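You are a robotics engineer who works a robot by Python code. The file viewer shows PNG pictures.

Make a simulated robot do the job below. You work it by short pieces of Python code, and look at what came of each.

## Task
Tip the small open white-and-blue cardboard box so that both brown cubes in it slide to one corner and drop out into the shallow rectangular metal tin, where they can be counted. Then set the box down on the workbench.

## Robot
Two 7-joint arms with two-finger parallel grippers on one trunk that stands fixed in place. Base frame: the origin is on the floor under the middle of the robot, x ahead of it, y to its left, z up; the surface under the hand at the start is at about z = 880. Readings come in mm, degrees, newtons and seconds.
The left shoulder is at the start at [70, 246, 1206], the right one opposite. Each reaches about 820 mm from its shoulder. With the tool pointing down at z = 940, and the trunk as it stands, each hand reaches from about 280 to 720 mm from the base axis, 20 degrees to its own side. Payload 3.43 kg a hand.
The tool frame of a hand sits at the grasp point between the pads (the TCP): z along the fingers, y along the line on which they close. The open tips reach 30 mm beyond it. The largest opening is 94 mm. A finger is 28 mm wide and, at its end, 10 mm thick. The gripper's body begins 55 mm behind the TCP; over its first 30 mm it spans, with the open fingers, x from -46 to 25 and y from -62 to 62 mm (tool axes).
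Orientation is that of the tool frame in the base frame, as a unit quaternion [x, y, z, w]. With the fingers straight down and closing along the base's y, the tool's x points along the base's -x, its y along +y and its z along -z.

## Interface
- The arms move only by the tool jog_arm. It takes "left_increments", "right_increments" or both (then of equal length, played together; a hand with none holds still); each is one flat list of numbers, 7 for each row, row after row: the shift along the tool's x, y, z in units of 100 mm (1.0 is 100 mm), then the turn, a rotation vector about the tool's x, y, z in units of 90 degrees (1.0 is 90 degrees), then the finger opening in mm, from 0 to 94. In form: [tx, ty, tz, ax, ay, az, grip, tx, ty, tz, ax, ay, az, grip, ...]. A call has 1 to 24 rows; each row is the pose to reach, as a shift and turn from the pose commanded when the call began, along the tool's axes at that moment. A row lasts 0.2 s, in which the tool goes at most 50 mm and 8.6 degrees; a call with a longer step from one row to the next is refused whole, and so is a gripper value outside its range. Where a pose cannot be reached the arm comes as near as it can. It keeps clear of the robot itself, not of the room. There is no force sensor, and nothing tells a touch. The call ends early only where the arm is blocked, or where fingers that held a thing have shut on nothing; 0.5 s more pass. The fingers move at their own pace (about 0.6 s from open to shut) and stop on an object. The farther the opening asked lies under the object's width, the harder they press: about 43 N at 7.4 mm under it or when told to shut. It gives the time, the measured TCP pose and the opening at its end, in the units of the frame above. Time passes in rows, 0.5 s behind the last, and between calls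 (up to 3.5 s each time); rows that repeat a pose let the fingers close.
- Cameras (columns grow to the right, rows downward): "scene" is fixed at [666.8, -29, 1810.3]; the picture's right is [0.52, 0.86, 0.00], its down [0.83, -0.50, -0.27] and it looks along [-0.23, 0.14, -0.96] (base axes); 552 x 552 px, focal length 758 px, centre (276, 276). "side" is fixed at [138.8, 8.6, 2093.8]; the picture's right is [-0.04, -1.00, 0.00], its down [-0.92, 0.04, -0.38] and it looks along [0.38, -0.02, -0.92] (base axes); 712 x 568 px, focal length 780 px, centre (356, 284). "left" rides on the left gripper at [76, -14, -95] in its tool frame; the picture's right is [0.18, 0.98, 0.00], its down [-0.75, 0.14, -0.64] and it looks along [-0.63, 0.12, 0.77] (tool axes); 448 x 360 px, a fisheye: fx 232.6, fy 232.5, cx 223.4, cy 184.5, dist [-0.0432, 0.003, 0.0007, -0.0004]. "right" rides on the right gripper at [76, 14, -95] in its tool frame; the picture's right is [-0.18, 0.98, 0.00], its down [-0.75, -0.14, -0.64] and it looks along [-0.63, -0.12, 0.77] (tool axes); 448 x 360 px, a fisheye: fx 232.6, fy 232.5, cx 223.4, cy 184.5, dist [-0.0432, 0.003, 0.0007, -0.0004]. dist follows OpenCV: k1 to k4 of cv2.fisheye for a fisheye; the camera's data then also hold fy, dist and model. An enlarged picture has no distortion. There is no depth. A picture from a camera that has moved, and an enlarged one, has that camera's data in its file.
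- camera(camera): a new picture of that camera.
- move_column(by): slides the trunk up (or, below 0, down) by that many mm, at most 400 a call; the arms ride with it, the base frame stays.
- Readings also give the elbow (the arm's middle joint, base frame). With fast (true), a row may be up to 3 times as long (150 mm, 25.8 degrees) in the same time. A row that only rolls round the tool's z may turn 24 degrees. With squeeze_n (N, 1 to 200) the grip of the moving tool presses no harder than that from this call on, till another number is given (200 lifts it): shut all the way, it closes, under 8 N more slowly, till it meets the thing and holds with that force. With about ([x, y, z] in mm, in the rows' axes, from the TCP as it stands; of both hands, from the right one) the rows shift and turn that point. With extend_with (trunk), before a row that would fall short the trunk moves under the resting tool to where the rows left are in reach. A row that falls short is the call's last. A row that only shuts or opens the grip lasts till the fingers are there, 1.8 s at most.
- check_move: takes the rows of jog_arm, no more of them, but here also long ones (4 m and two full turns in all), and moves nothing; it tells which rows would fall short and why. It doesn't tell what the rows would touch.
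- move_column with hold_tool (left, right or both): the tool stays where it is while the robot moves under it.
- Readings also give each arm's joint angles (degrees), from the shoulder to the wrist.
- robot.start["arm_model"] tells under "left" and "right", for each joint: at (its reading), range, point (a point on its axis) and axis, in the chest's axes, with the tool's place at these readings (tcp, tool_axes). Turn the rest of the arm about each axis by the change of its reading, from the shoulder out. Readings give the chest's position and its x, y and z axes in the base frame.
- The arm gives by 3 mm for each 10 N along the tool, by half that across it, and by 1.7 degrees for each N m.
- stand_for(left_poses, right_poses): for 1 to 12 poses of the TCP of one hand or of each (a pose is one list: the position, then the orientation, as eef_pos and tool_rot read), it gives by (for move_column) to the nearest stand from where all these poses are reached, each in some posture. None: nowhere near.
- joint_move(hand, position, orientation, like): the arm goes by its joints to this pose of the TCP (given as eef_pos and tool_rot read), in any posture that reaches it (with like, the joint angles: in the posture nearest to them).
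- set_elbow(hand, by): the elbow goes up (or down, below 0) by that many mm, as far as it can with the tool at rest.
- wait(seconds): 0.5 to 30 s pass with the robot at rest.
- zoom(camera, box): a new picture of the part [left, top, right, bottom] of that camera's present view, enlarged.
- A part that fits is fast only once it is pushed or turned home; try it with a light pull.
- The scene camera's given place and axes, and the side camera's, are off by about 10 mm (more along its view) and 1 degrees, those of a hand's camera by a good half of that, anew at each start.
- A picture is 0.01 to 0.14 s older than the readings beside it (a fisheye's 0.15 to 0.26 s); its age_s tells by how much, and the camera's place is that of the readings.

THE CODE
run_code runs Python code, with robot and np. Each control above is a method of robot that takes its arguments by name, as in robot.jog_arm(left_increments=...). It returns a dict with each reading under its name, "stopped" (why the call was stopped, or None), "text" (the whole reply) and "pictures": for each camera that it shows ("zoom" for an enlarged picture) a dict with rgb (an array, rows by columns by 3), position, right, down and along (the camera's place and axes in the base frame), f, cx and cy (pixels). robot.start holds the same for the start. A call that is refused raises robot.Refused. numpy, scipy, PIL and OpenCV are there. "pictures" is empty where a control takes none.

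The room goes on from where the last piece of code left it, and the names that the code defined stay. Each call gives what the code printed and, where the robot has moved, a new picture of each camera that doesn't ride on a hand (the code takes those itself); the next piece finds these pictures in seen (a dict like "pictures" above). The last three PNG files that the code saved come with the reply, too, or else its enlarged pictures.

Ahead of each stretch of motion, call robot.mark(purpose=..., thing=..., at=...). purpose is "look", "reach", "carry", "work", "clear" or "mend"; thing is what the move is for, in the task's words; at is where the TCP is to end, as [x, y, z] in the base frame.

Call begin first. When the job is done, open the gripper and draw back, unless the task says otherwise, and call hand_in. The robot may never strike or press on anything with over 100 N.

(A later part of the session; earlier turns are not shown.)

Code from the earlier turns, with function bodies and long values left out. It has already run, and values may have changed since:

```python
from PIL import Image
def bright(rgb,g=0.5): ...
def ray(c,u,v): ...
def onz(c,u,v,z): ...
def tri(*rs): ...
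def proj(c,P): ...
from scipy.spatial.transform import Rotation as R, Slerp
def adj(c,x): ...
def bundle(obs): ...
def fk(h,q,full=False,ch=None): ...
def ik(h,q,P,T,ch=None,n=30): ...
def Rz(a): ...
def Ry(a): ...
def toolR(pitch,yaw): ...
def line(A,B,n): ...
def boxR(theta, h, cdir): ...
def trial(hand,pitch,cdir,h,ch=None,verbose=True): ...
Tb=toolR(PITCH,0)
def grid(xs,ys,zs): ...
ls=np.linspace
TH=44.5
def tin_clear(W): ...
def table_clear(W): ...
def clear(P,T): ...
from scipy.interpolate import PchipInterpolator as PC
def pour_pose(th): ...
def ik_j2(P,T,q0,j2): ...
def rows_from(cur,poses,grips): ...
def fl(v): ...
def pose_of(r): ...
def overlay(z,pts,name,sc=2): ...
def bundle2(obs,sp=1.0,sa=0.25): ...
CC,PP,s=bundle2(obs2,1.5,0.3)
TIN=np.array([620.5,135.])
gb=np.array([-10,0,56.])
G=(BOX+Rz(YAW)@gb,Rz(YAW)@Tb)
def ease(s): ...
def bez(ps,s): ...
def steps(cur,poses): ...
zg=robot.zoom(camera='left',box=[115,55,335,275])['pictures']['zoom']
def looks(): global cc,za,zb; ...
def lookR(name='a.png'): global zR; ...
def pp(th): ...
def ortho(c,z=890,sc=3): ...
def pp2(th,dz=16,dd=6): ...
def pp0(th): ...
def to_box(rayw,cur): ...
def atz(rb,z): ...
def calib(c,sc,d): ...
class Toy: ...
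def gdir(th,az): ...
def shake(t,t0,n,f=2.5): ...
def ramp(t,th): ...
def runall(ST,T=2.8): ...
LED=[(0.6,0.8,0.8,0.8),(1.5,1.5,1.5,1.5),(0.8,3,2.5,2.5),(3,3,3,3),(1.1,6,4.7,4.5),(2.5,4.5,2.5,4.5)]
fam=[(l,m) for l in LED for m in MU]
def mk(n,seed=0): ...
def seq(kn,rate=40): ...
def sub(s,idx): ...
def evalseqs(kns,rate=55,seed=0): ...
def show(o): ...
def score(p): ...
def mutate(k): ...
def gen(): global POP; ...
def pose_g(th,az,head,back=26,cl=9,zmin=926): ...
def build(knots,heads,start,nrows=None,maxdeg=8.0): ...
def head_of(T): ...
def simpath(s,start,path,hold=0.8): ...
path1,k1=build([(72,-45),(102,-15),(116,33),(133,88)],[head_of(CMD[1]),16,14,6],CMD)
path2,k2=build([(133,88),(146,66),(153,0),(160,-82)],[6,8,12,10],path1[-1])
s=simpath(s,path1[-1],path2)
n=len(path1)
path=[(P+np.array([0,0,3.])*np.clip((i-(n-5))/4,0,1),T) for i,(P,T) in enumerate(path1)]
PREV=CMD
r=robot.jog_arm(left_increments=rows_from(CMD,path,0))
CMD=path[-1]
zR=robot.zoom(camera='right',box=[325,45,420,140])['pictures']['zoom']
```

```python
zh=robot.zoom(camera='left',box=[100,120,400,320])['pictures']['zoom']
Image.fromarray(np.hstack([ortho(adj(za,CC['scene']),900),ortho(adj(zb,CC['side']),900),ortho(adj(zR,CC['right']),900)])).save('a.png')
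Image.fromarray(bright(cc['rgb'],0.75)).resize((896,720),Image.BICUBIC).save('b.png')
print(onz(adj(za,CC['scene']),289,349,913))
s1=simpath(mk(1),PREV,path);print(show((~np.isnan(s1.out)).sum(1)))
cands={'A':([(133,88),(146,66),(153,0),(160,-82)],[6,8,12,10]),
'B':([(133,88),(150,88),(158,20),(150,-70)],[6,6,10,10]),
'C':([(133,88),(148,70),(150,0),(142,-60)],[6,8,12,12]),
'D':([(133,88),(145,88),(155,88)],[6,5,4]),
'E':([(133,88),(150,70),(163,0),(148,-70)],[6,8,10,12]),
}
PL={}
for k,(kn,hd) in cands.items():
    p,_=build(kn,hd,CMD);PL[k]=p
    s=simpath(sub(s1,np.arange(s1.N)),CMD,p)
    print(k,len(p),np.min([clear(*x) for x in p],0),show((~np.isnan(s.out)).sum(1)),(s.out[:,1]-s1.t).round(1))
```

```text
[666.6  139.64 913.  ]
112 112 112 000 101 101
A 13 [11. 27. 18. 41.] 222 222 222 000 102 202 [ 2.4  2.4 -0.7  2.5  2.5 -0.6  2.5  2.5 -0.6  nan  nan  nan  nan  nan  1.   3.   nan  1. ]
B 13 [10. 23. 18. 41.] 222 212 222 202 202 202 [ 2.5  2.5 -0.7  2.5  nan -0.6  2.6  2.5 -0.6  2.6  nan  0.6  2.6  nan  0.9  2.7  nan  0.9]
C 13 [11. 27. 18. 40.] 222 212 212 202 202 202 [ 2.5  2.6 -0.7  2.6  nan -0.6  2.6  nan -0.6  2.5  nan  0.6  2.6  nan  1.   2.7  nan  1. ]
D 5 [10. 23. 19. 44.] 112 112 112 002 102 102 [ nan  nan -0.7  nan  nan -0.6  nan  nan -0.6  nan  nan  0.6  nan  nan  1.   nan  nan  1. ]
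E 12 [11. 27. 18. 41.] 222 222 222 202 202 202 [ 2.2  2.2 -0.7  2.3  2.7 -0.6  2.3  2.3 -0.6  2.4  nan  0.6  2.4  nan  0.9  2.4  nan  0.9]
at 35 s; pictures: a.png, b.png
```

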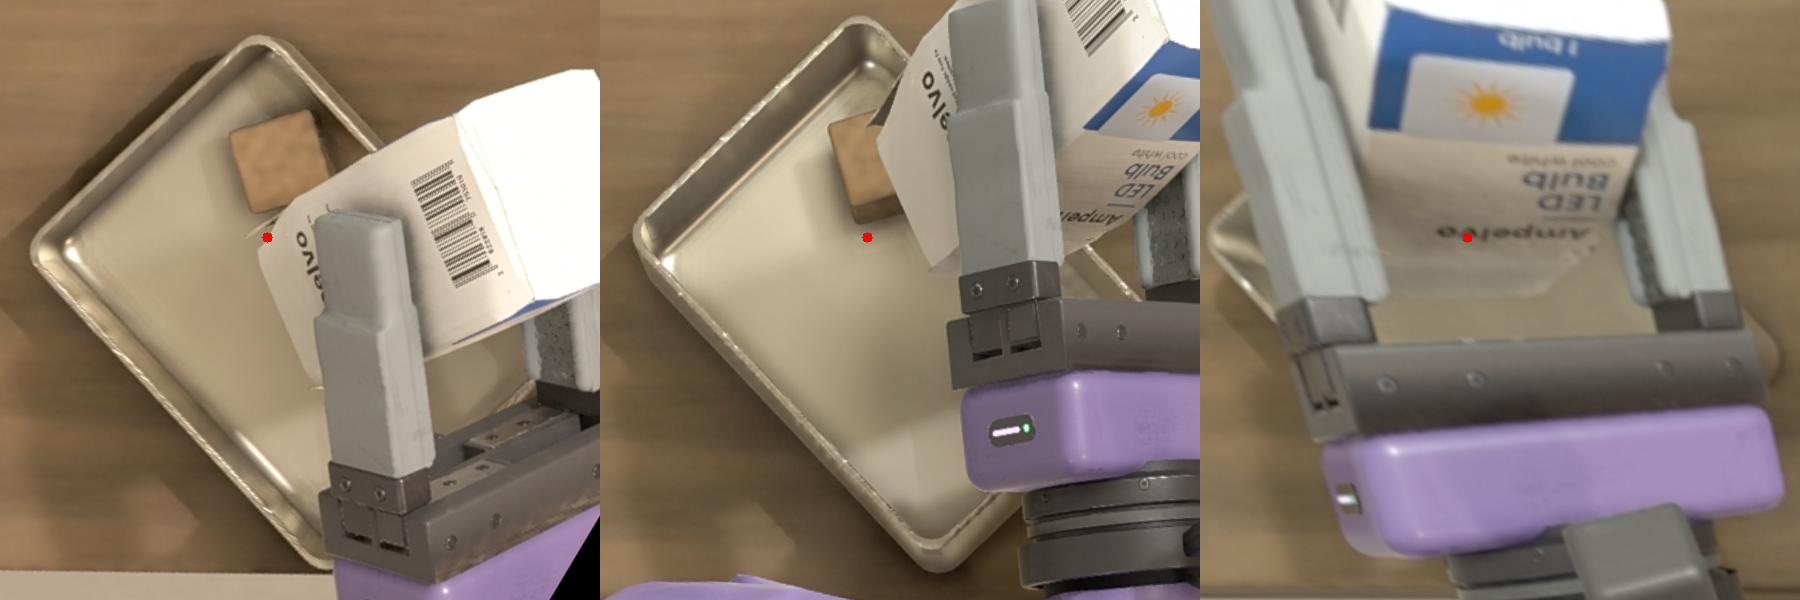

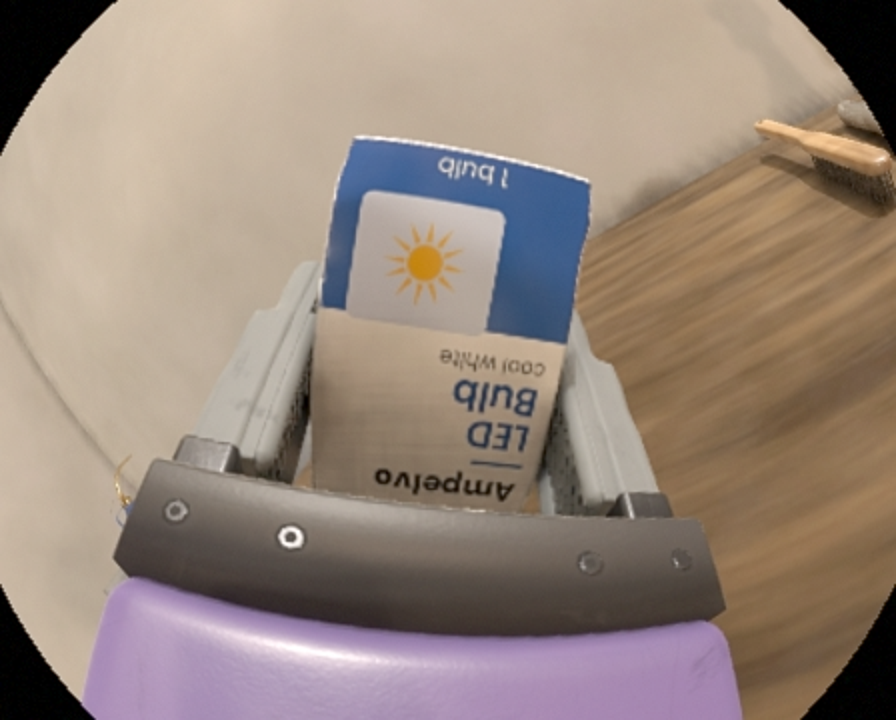

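```python
MU=(0.3,0.45,0.6,0.8);fam=[(l,m) for l in LED for m in MU]
def mk(n,seed=0):
    s=Toy(np.array([l for l,m in fam]*n)+0.3,np.array([m for l,m in fam]*n),a=30,W=27.0,seed=seed)
    s.x[:,1]=[11.95,11.95,77.8];s.x[:,0]=[0,0,300];s.out[:,0]=0;return s
def show(o):return ' '.join(''.join(str(int(v)) for v in x) for x in o.reshape(-1,len(MU)))
kns=[[(133,88),(150,70),(a,0),(b,c),(b-10,c)] for a in (150,160,168) for b in (135,145,155) for c in (-55,-70,-85,-100)]
o,Ts=evalseqs(kns,rate=38)
for k,a,T in sorted(zip(kns,o,Ts),key=lambda x:-x[1].sum())[:20]:print(k[2:],show(a),a.sum(),round(T,1))
```

```text
[(168, 0), (155, -100), (145, -100)] 2222 2222 2222 2221 2221 2222 46.0 3.1
[(160, 0), (155, -100), (145, -100)] 2222 2222 2222 2221 2111 2121 42.0 3.2
[(150, 0), (135, -55), (125, -55)] 2222 2222 2221 2211 2111 2221 41.0 3.3
[(150, 0), (135, -70), (125, -70)] 2222 2222 2221 2221 2111 2211 41.0 3.5
[(150, 0), (135, -100), (125, -100)] 2222 2221 2221 2211 2211 2221 41.0 4.0
[(160, 0), (135, -55), (125, -55)] 2222 2222 2221 2211 2111 2221 41.0 3.2
[(160, 0), (145, -100), (135, -100)] 2222 2222 2222 2111 2211 2211 41.0 3.5
[(168, 0), (145, -85), (135, -85)] 2222 2222 2222 2111 2211 2211 41.0 3.3
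[(168, 0), (155, -85), (145, -85)] 2222 2222 2222 2211 2111 2121 41.0 3.0
[(150, 0), (135, -85), (125, -85)] 2222 2221 2222 2211 2111 2211 40.0 3.7
[(150, 0), (145, -85), (135, -85)] 2222 2211 2222 2211 2211 2211 40.0 3.5
[(160, 0), (135, -70), (125, -70)] 2222 2221 2221 2221 2111 2211 40.0 3.4
[(160, 0), (155, -85), (145, -85)] 2222 2222 2222 2111 2111 2121 40.0 3.1
[(168, 0), (135, -55), (125, -55)] 2222 2222 2221 2211 2111 2211 40.0 3.3
[(168, 0), (145, -100), (135, -100)] 2222 2221 2222 2111 2211 2211 40.0 3.4
[(150, 0), (155, -85), (145, -85)] 2222 2222 2222 2111 2111 2111 39.0 3.4
[(150, 0), (155, -100), (145, -100)] 2222 2222 2222 2111 2111 2111 39.0 3.5
[(160, 0), (135, -85), (125, -85)] 2222 2211 2211 2211 2211 2221 39.0 3.6
[(160, 0), (145, -85), (135, -85)] 2222 2212 2221 2111 2211 2211 39.0 3.3
[(160, 0), (155, -70), (145, -70)] 2222 2222 2222 2111 2111 2111 39.0 2.9
at 35 s; pictures: none, as the robot has not moved
```

```python
s0=mk(1)
cands={'E':([(133,88),(150,70),(163,0),(148,-70)],[6,8,10,12]),
'F':([(133,88),(152,70),(165,0),(153,-72),(141,-82)],[6,8,10,11,12]),
'G':([(133,88),(153,74),(168,0),(157,-80),(147,-92)],[6,8,10,10,10]),
}
for k,(kn,hd) in cands.items():
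    p,kk=build(kn,hd,CMD);p=[(P+np.array([-5,-2,1])*min(1,(i+1)/5),T) for i,(P,T) in enumerate(p)];PL[k]=p
    s=simpath(mk(1),CMD,p)
    print(k,len(p),np.max(steps(CMD,p),0),np.min([clear(*x) for x in p],0),show((~np.isnan(s.out)).sum(1)),(s.out[:,1]).round(1))
    print(np.array([P+T@Tb.T@(np.array([4,0,124])-gb) for P,T in p]).round().T)
    print(robot.check_move(left_increments=rows_from(CMD,p,0))['text'])
```

```text
E 12 [11.4  7.8] [12. 27. 19. 42.] 2222 2211 2122 2111 2211 2211 [2.2 2.2 2.2 2.2 2.3 2.3 nan nan 2.3 nan 2.3 2.3 2.3 nan nan nan 2.3 2.4 nan nan 2.4 2.4 nan nan]
[[623. 621. 619. 618. 618. 618. 618. 619. 619. 619. 620. 620.]
 [122. 124. 127. 130. 131. 133. 135. 136. 138. 139. 141. 142.]
 [951. 946. 944. 943. 942. 939. 937. 938. 940. 942. 944. 945.]]
every row is in reach
F 13 [11.5  7.9] [12. 27. 17. 42.] 2222 2122 2222 2111 2111 2211 [2.1 2.1 2.1 2.2 2.2 nan 2.2 2.2 2.2 2.2 2.2 2.2 2.2 nan nan nan 2.3 nan nan nan 2.3 2.3 nan nan]
[[623. 621. 619. 618. 617. 618. 618. 618. 619. 619. 619. 620. 620.]
 [122. 124. 127. 130. 132. 133. 135. 136. 138. 139. 142. 145. 146.]
 [951. 946. 943. 941. 940. 938. 936. 938. 940. 941. 942. 944. 945.]]
every row is in reach
G 13 [11.3  7.6] [12. 21. 14. 42.] 2222 2222 2222 2211 2111 2121 [2.1 2.1 2.1 2.1 2.2 2.2 2.2 2.2 2.2 2.2 2.2 2.2 2.3 2.7 nan nan 2.3 nan nan nan 2.3 nan 2.4 nan]
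[[623. 621. 619. 618. 617. 617. 617. 618. 618. 618. 618. 619. 619.]
 [122. 124. 127. 130. 131. 133. 134. 135. 137. 138. 139. 142. 143.]
 [952. 946. 942. 941. 940. 937. 935. 936. 938. 939. 940. 940. 942.]]
every row is in reach
at 35 s; pictures: scene, side
```

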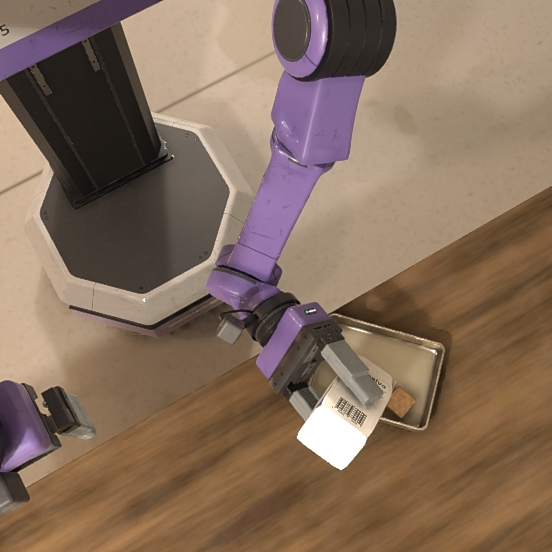

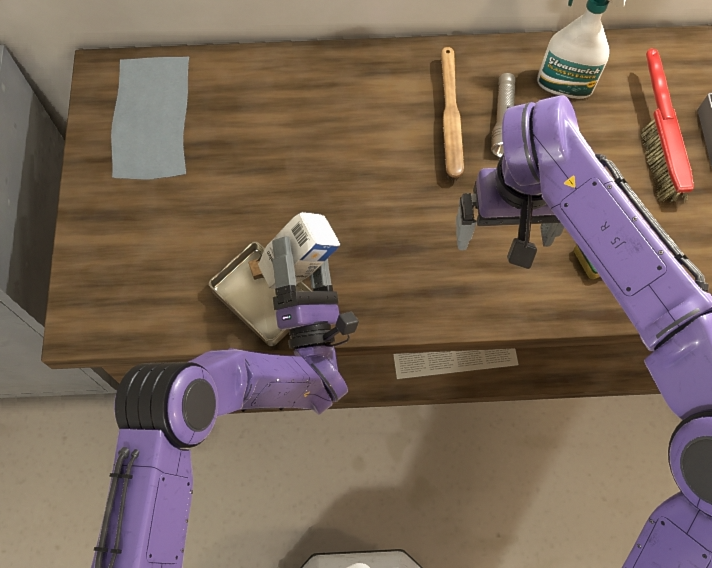

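```python
path=PL['G']
robot.mark(purpose='work',thing='tip the cardboard box so the second brown cube drops into the metal tin',at=fl(path[-1][0].round()))
PREV=CMD
r=robot.jog_arm(left_increments=rows_from(CMD,path,0));print(r['text']);CMD=path[-1]
print(CMD[0],R.from_matrix(CMD[1]).as_quat())
looks()
zR=robot.zoom(camera='right',box=[335,50,420,135])['pictures']['zoom'];Image.fromarray(bright(zR['rgb'],0.8)).resize((896,896),Image.BICUBIC).save('a.png')
```

```text
time_s: 38.6
left_eef_pos: [606.6, 182.0, 998.8]
left_tool_rot: [0.517, 0.218, 0.807, 0.184]
left_opening: 65.6
left_joint angles: [97.0, 15.2, 29.2, 95.0, -143.4, -133.1, 52.8]
left_elbow: [351.2, 308.6, 1214.0]
right_eef_pos: [553.4, -194.4, 1242.4]
right_tool_rot: [0.0, 1.0, 0.0, 0.0]
right_opening: 94.0
right_joint angles: [147.4, 17.8, 33.3, 73.2, 116.5, 104.3, 171.6]
right_elbow: [240.5, -318.5, 1427.0]
left joints allow a turn about the tool's z of: [200.0, -130.0]
trunk travel left (down, up): [-786.0, 54.0]
chest position: [-0.5, 0.4, 1205.5]
chest axes: [[1.0, 0.0, -0.0002], [0.0, 1.0, -0.0001], [0.0002, 0.0001, 1.0]]
[606.73 181.12 998.53] [0.52 0.22 0.81 0.19]
at 39 s; pictures: scene, side, b.png, c.png, a.png
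```

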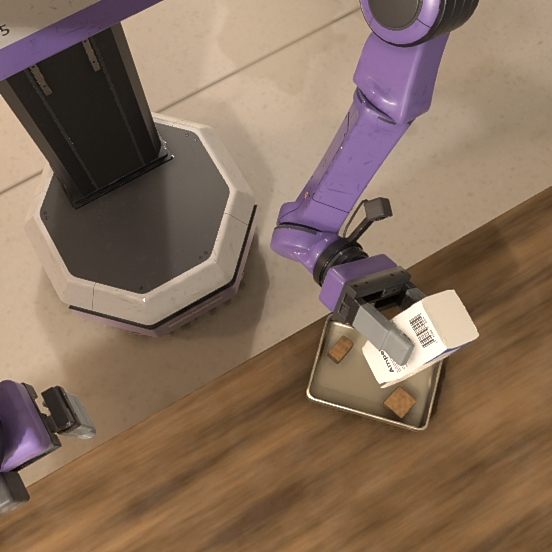

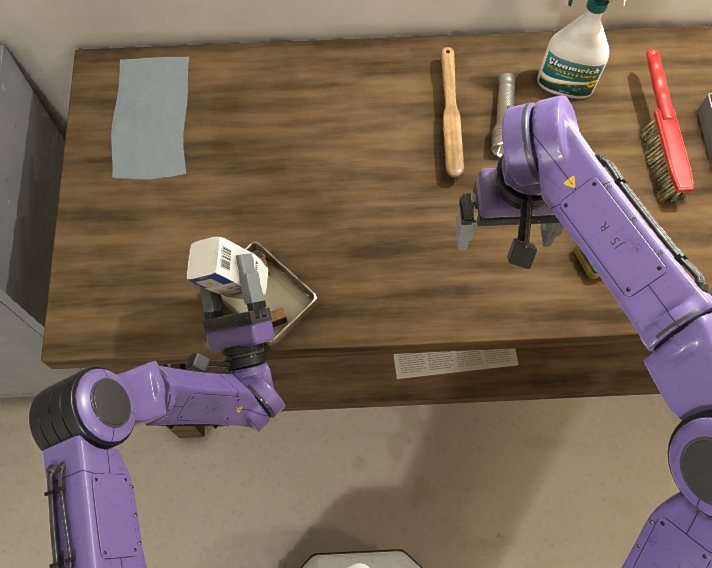

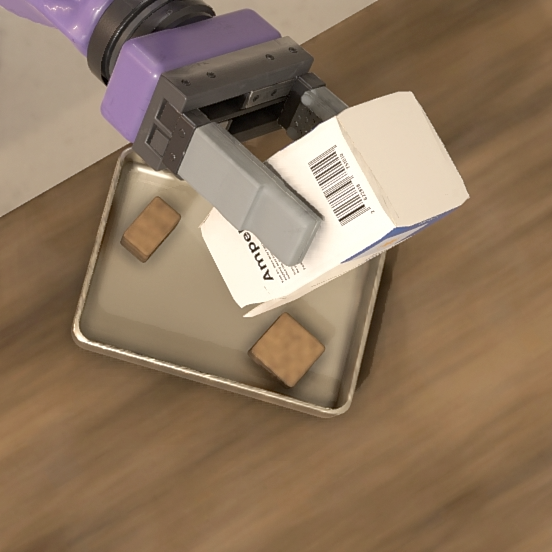

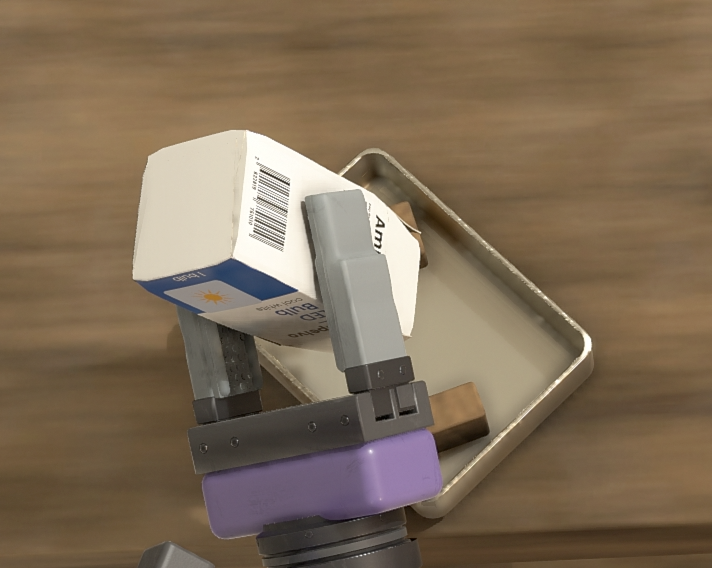

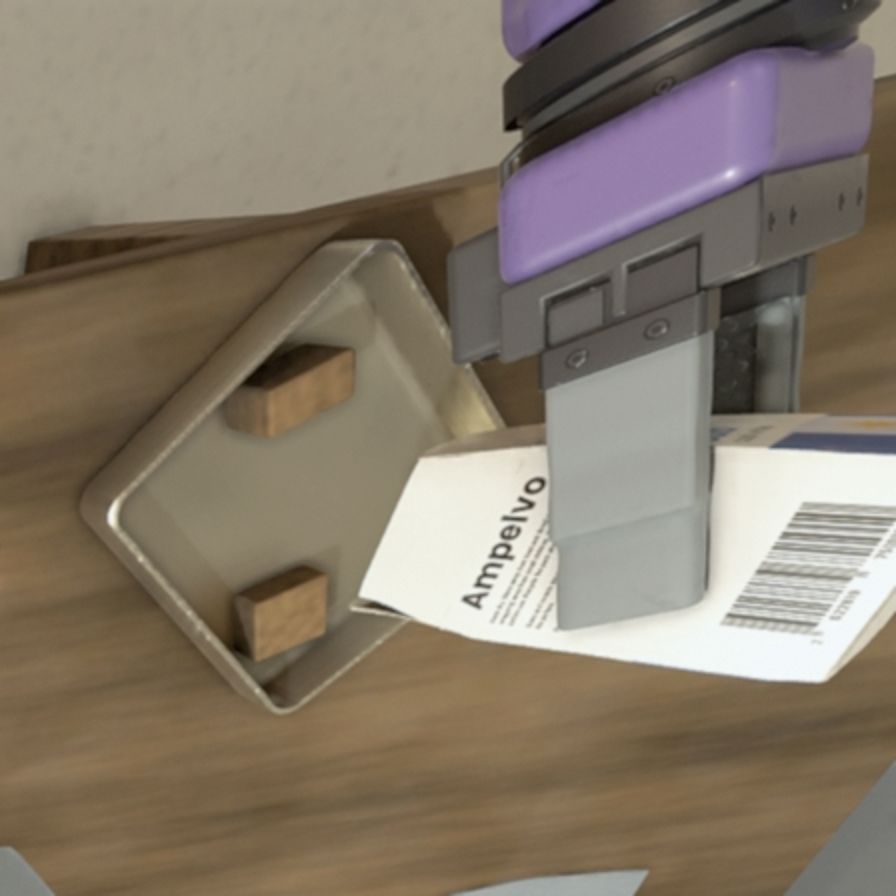

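```python
zg3=robot.zoom(camera='left',box=[115,55,335,275])['pictures']['zoom']
Image.fromarray(np.hstack([bright(zg['rgb'],0.6),bright(zg3['rgb'],0.7)])).resize((1792,896),Image.BICUBIC).save('a.png')
sl=Slerp([0,1],R.from_matrix([CMD[1],G[1]]))
v=np.ones(21);v[[0,-1]]=0.35;v[[1,-2]]=0.75;rs=np.r_[np.clip(np.cumsum(v)/v.sum(),0,1),1,1,1]
END=G[0]+[0,0,14]
ctrl=[CMD[0],CMD[0]+[0,-15,45],[611,40,1030],END+[0,0,85],END]
path=[(bez(ctrl,0.45*s_+0.55*ease(s_)),sl(a).as_matrix()) for s_,a in zip(ls(0,1,25)[1:],rs)]
print(steps(CMD,path))
q=np.array(r['left_joint angles'])
for P,T in path:
    q,e=ik('left',q,P,T);print(P.round(),clear(P,T),q.round())
rows=rows_from(CMD,path,0)
print(robot.check_move(left_increments=rows)['text'])
```

```text
[(4.0, 2.7), (5.0, 5.7), (6.2, 7.7), (7.5, 7.7), (9.1, 7.7), (10.8, 7.7), (12.5, 7.7), (14.0, 7.7), (15.3, 7.7), (16.2, 7.7), (16.6, 7.7), (16.6, 7.7), (16.1, 7.7), (15.3, 7.7), (14.2, 7.7), (13.0, 7.7), (11.8, 7.7), (10.8, 7.7), (10.1, 7.7), (9.6, 5.7), (9.3, 2.7), (8.9, 0.0), (8.2, 0.0), (7.1, 0.0)]
[ 607.  180. 1002.] [14. 24. 20. 47.] [  97.   16.   31.   95. -143. -133.   54.]
[ 607.  177. 1006.] [18. 27. 29. 54.] [  97.   17.   33.   96. -142. -133.   57.]
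[ 607.  172. 1011.] [20. 32. 41. 62.] [  96.   18.   37.   97. -141. -132.   60.]
[ 607.  166. 1015.] [18. 38. 48. 71.] [  95.   19.   41.   97. -140. -132.   64.]
[ 607.  158. 1019.] [17. 46. 54. 81.] [  94.   20.   45.   98. -139. -131.   67.]
[ 607.  148. 1023.] [27. 55. 64. 92.] [  93.   20.   49.   98. -137. -130.   70.]
[ 608.  136. 1025.] [ 38.  65.  72. 103.] [  92.   20.   53.   98. -136. -130.   74.]
[ 608.  122. 1028.] [ 48.  75.  82. 112.] [  91.   19.   57.   97. -134. -129.   77.]
[ 609.  107. 1029.] [ 51.  81.  80. 110.] [  89.   18.   61.   96. -133. -128.   81.]
[ 609.   90. 1029.] [ 54.  83.  79. 104.] [  88.   17.   65.   95. -132. -127.   84.]
[ 609.   74. 1029.] [62. 85. 72. 98.] [  87.   16.   68.   94. -131. -125.   88.]
[ 610.   57. 1028.] [61. 87. 63. 91.] [  85.   14.   71.   93. -130. -123.   92.]
[ 610.   41. 1026.] [64. 83. 54. 85.] [  84.   13.   73.   91. -130. -121.   95.]
[ 610.   26. 1023.] [72. 77. 48. 79.] [  83.   12.   76.   90. -131. -118.   99.]
[ 610.   13. 1019.] [80. 72. 46. 73.] [  82.   11.   77.   89. -131. -115.  103.]
[ 611.    1. 1013.] [88. 67. 51. 67.] [  81.   10.   79.   89. -132. -111.  107.]
[ 611.   -9. 1007.] [88. 62. 51. 61.] [  80.   10.   80.   88. -134. -108.  111.]
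[ 611.  -17. 1000.] [78. 58. 44. 55.] [  79.   10.   81.   88. -136. -103.  115.]
[611. -24. 992.] [67. 54. 39. 50.] [  77.   11.   82.   89. -139.  -99.  119.]
[611. -28. 984.] [58. 50. 40. 44.] [  76.   12.   82.   89. -141.  -95.  123.]
[611. -31. 975.] [51. 45. 43. 37.] [  75.   11.   82.   88. -143.  -93.  125.]
[611. -33. 966.] [44. 38. 44. 28.] [  75.   11.   81.   87. -144.  -93.  125.]
[611. -34. 958.] [38. 34. 45. 20.] [  74.   10.   81.   86. -145.  -92.  126.]
[611. -34. 951.] [33. 31. 45. 13.] [  73.   10.   80.   85. -146.  -91.  126.]
every row is in reach
at 39 s; pictures: scene, side, a.png
```

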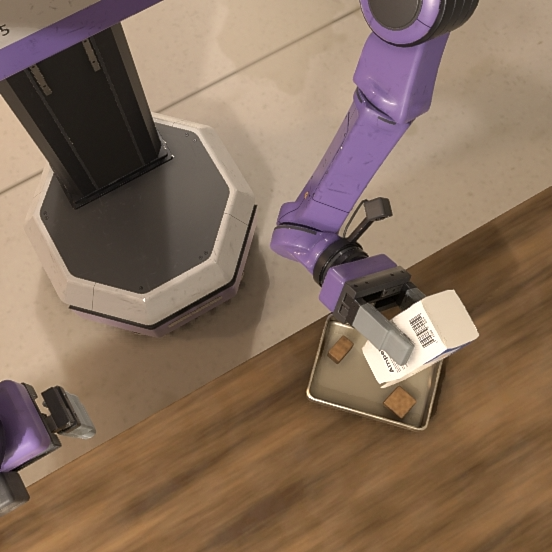

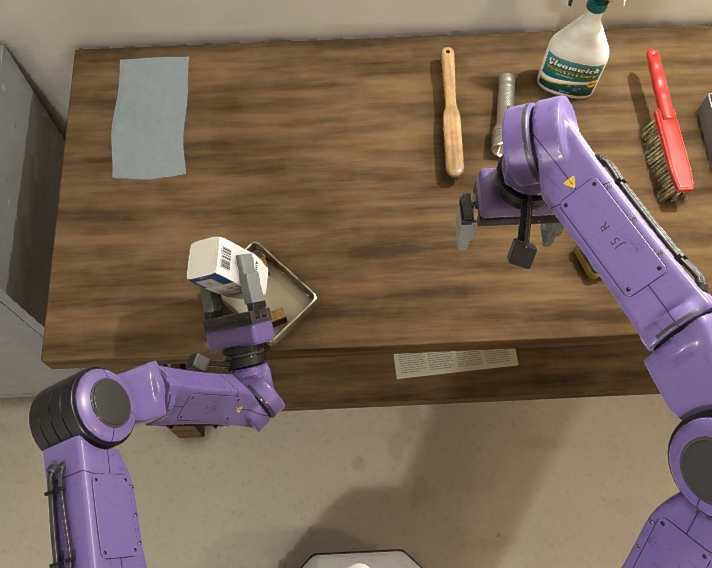

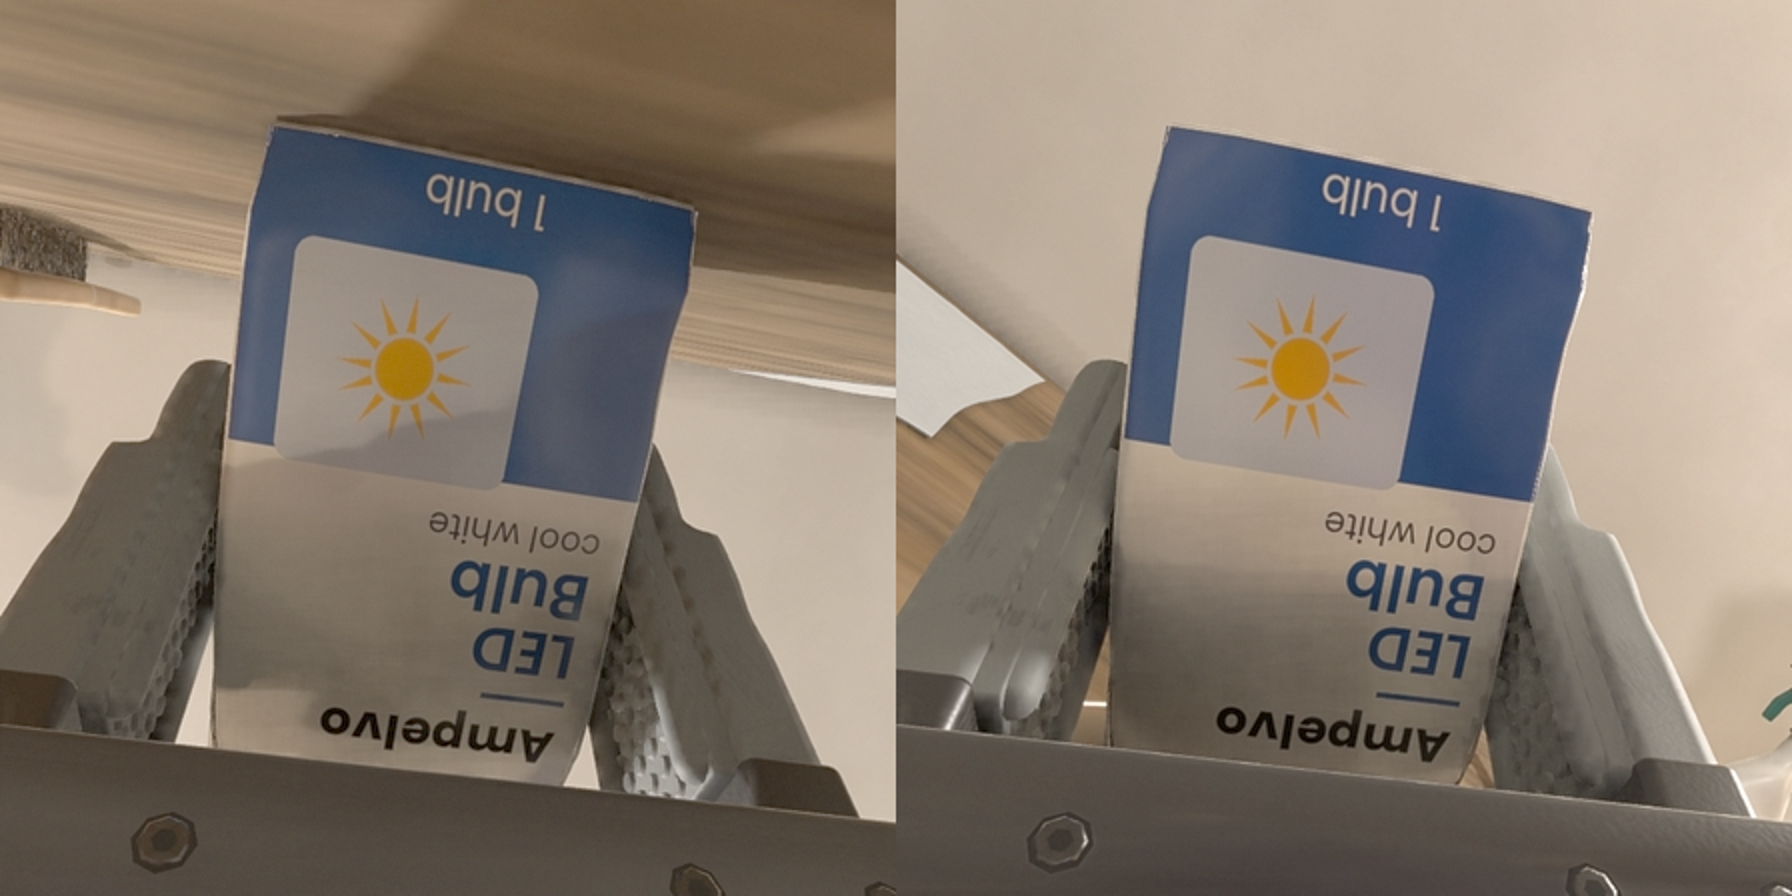

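```python
robot.mark(purpose='carry',thing='small open white-and-blue cardboard box',at=fl(G[0].round()))
r=robot.jog_arm(left_increments=rows);CMD=path[-1]
print(r['stopped'],r['left_eef_pos'],r['left_tool_rot'],r['left_opening'])
m=pose_of(r)
if r['stopped'] is None and np.linalg.norm(m[0]-CMD[0])<4 and steps(m,[CMD])[0][1]<1.5:
    path=[(G[0]+[0,0,z],G[1]) for z in (8,3,0.8,0)]
    r=robot.jog_arm(left_increments=rows_from(CMD,path,0));CMD=path[-1]
    print(r['text'])
zg3=robot.zoom(camera='left',box=[115,55,335,275])['pictures']['zoom']
Image.fromarray(np.hstack([bright(zg['rgb'],0.6),bright(zg3['rgb'],0.6)])).resize((1792,896),Image.BICUBIC).save('a.png')
```

```text
None [611.4, -34.4, 950.1] [-0.02, 0.843, 0.014, 0.537] 65.6
time_s: 44.9
left_eef_pos: [611.6, -33.4, 937.3]
left_tool_rot: [-0.021, 0.843, 0.015, 0.537]
left_opening: 65.6
left_joint angles: [73.2, 9.4, 78.3, 84.0, -146.3, -90.4, 127.4]
left_elbow: [347.3, 264.8, 1116.5]
right_eef_pos: [553.4, -194.6, 1242.5]
right_tool_rot: [0.0, 1.0, 0.001, 0.0]
right_opening: 94.0
right_joint angles: [147.4, 17.8, 33.3, 73.3, 116.5, 104.3, 171.7]
right_elbow: [241.6, -319.1, 1430.4]
left joints allow a turn about the tool's z of: [250.0, -60.0]
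trunk travel left (down, up): [-786.0, 54.0]
chest position: [-0.5, 0.3, 1205.8]
chest axes: [[1.0, 0.0, -0.0001], [0.0, 1.0, 0.0], [0.0001, 0.0, 1.0]]
at 45 s; pictures: scene, side, a.png
```

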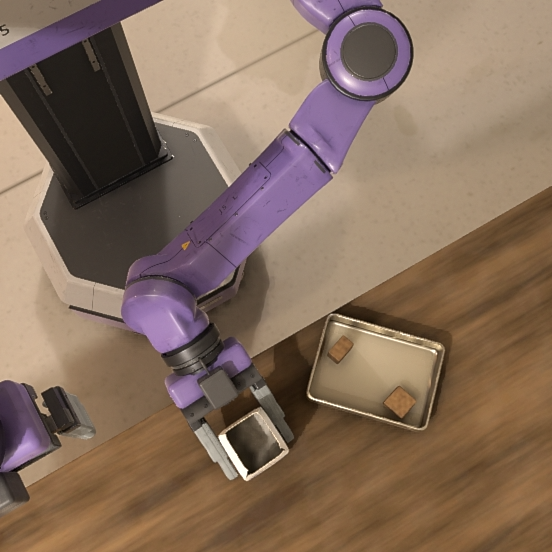

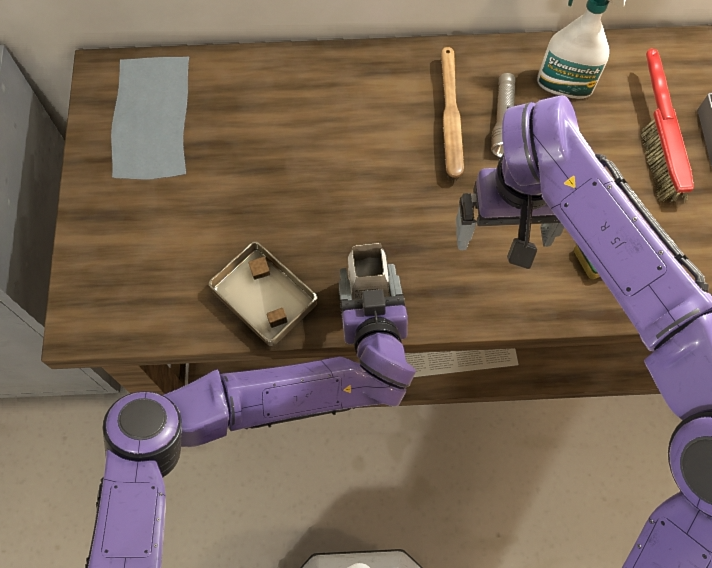

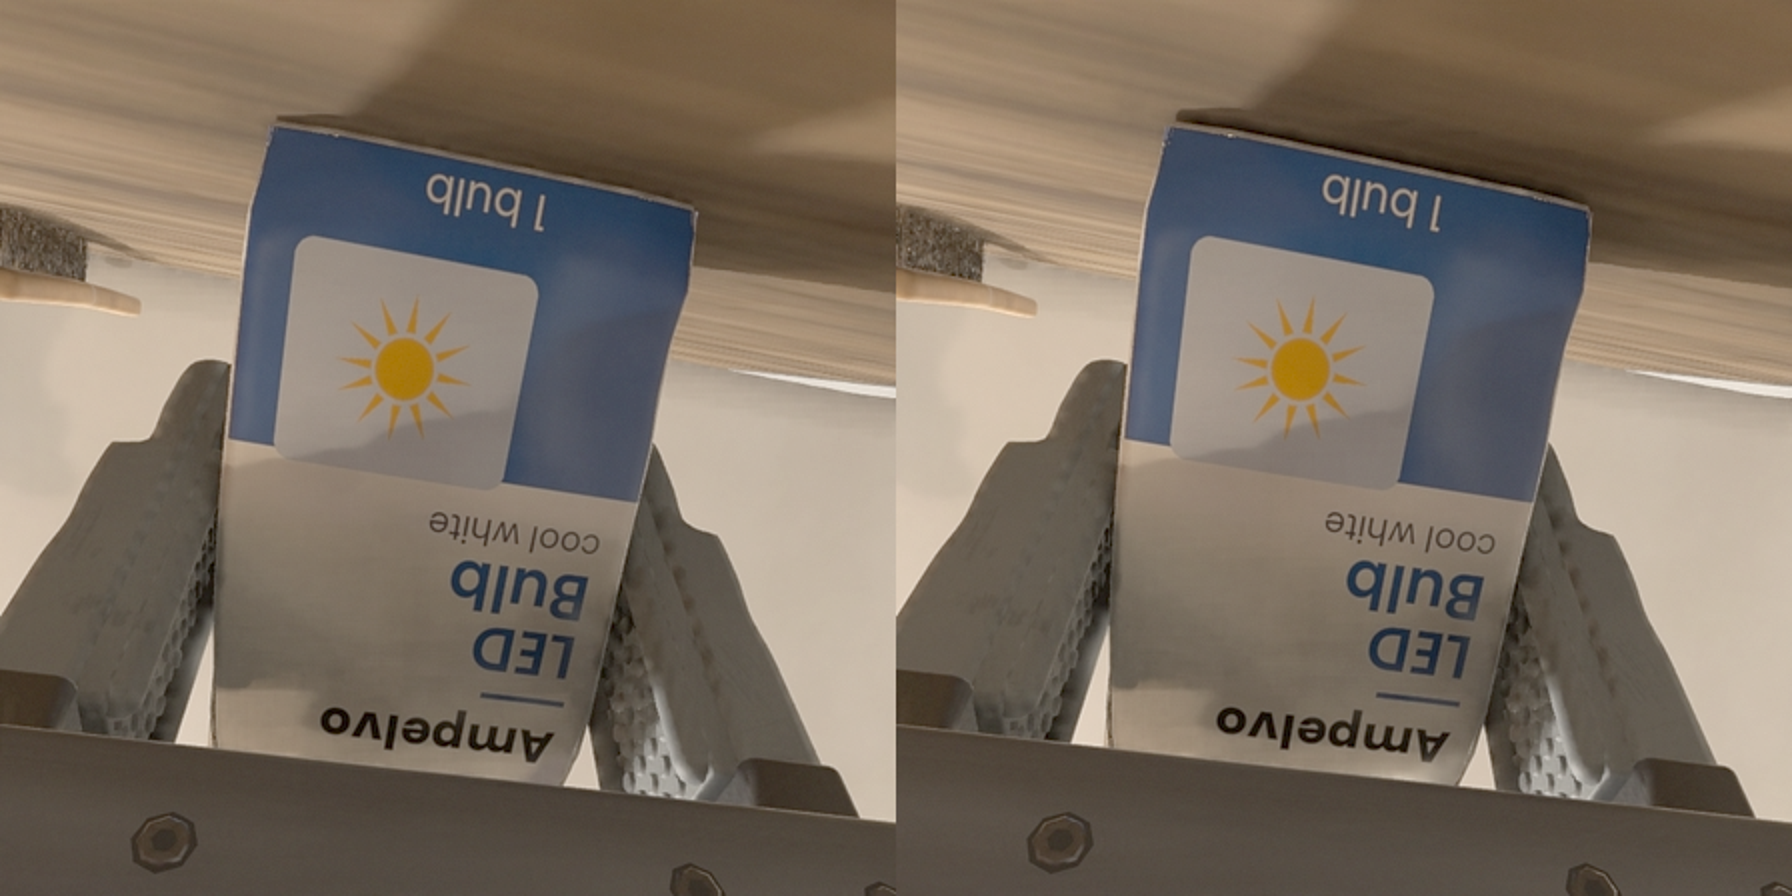

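```python
D0=(G[0]+[0,0,-0.8],G[1])
OUT=np.array([505,-38,1025.])
ctrl=[D0[0],D0[0]-G[1][:,2]*70,OUT]
back=[(bez(ctrl,ease(s_)),G[1]) for s_ in ls(0,1,8)[1:]]
robot.mark(purpose='clear',thing='small open white-and-blue cardboard box',at=fl(OUT))
r=robot.jog_arm(left_increments=rows_from(CMD,[D0,D0],[0,94]));CMD=D0
print(r['stopped'],r['left_eef_pos'],r['left_opening'])
if r['left_opening']>88:
    r=robot.jog_arm(left_increments=rows_from(CMD,back,94));CMD=back[-1];print(r['text'])
za=robot.zoom(camera='scene',box=[200,260,470,530])['pictures']['zoom'];Image.fromarray(za['rgb']).save('a.png')
zb=robot.zoom(camera='side',box=[195,205,415,381])['pictures']['zoom'];Image.fromarray(zb['rgb']).save('b.png')
cc=robot.camera(camera='left')['pictures']['left'];Image.fromarray(bright(cc['rgb'],0.8)).resize((896,720),Image.BICUBIC).save('c.png')
```

```text
None [610.6, -33.4, 935.6] 93.9
time_s: 47.5
left_eef_pos: [505.4, -37.4, 1026.4]
left_tool_rot: [-0.02, 0.843, 0.015, 0.537]
left_opening: 93.9
left_joint angles: [70.1, 14.4, 89.5, 110.6, -132.6, -122.4, 134.4]
left_elbow: [340.2, 287.1, 1105.2]
right_eef_pos: [553.4, -194.6, 1242.4]
right_tool_rot: [0.0, 1.0, 0.001, 0.0]
right_opening: 94.0
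right_joint angles: [147.4, 17.8, 33.3, 73.3, 116.5, 104.2, 171.7]
right_elbow: [242.4, -318.6, 1427.8]
left joints allow a turn about the tool's z of: [330.0, -70.0]
trunk travel left (down, up): [-786.0, 54.0]
chest position: [-0.5, 0.2, 1206.0]
chest axes: [[1.0, 0.0, -0.0001], [0.0, 1.0, 0.0001], [0.0001, -0.0001, 1.0]]
at 47 s; pictures: scene, side, a.png, b.png, c.png
```

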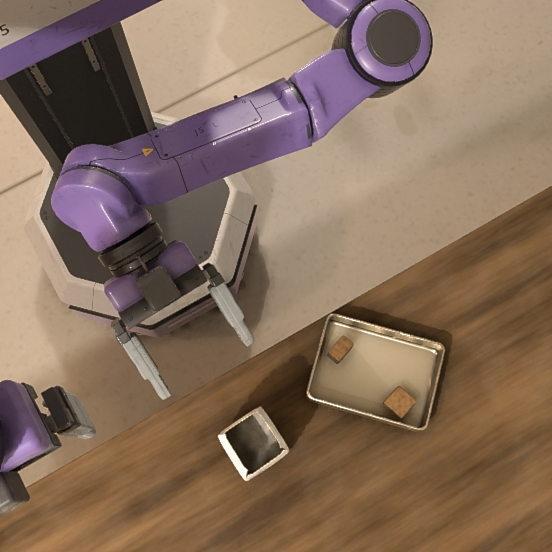

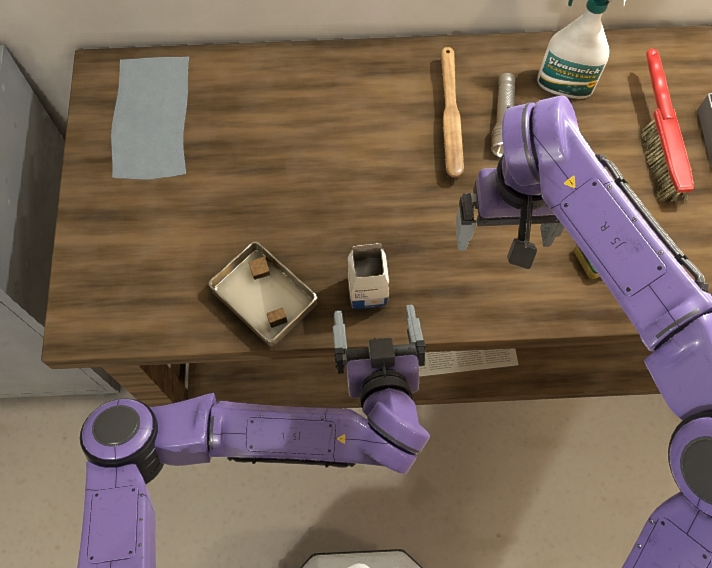

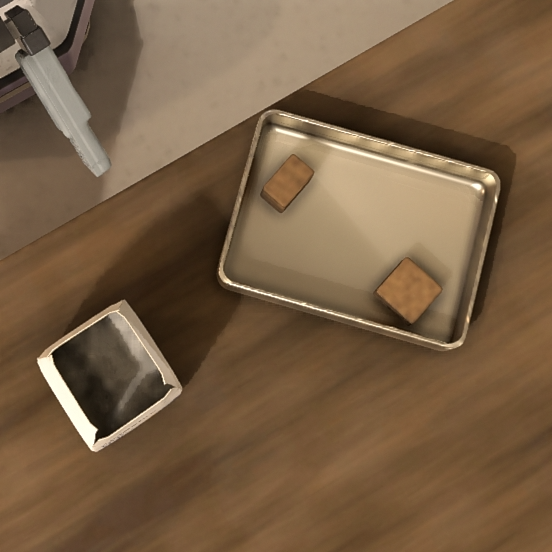

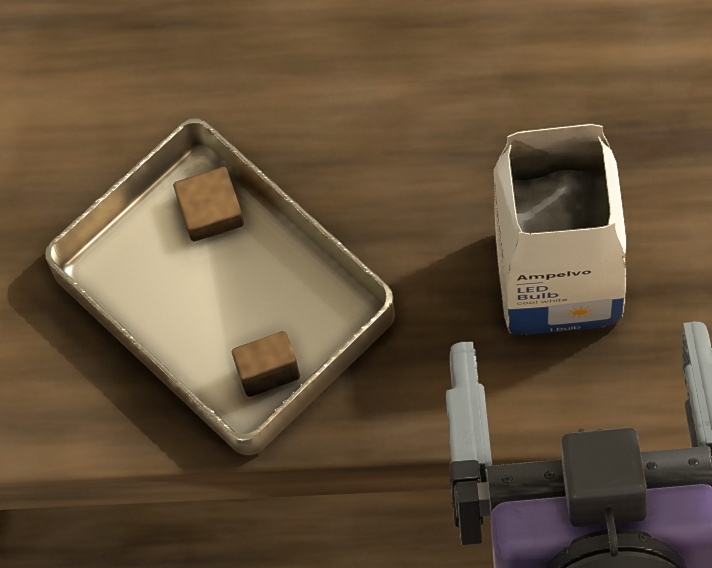

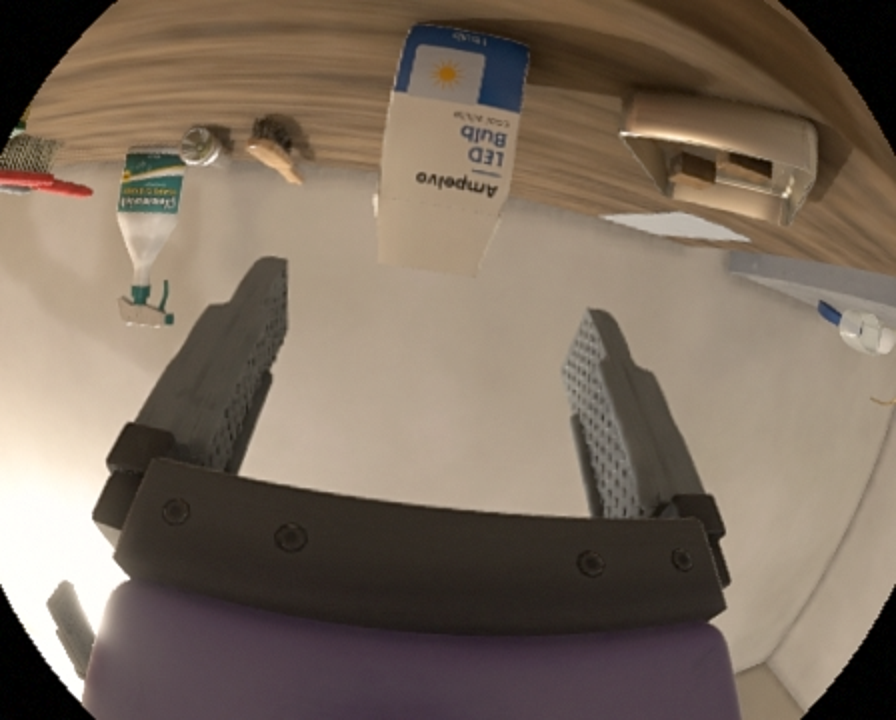

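Request:
hand_in()

```text
Handed in.
```

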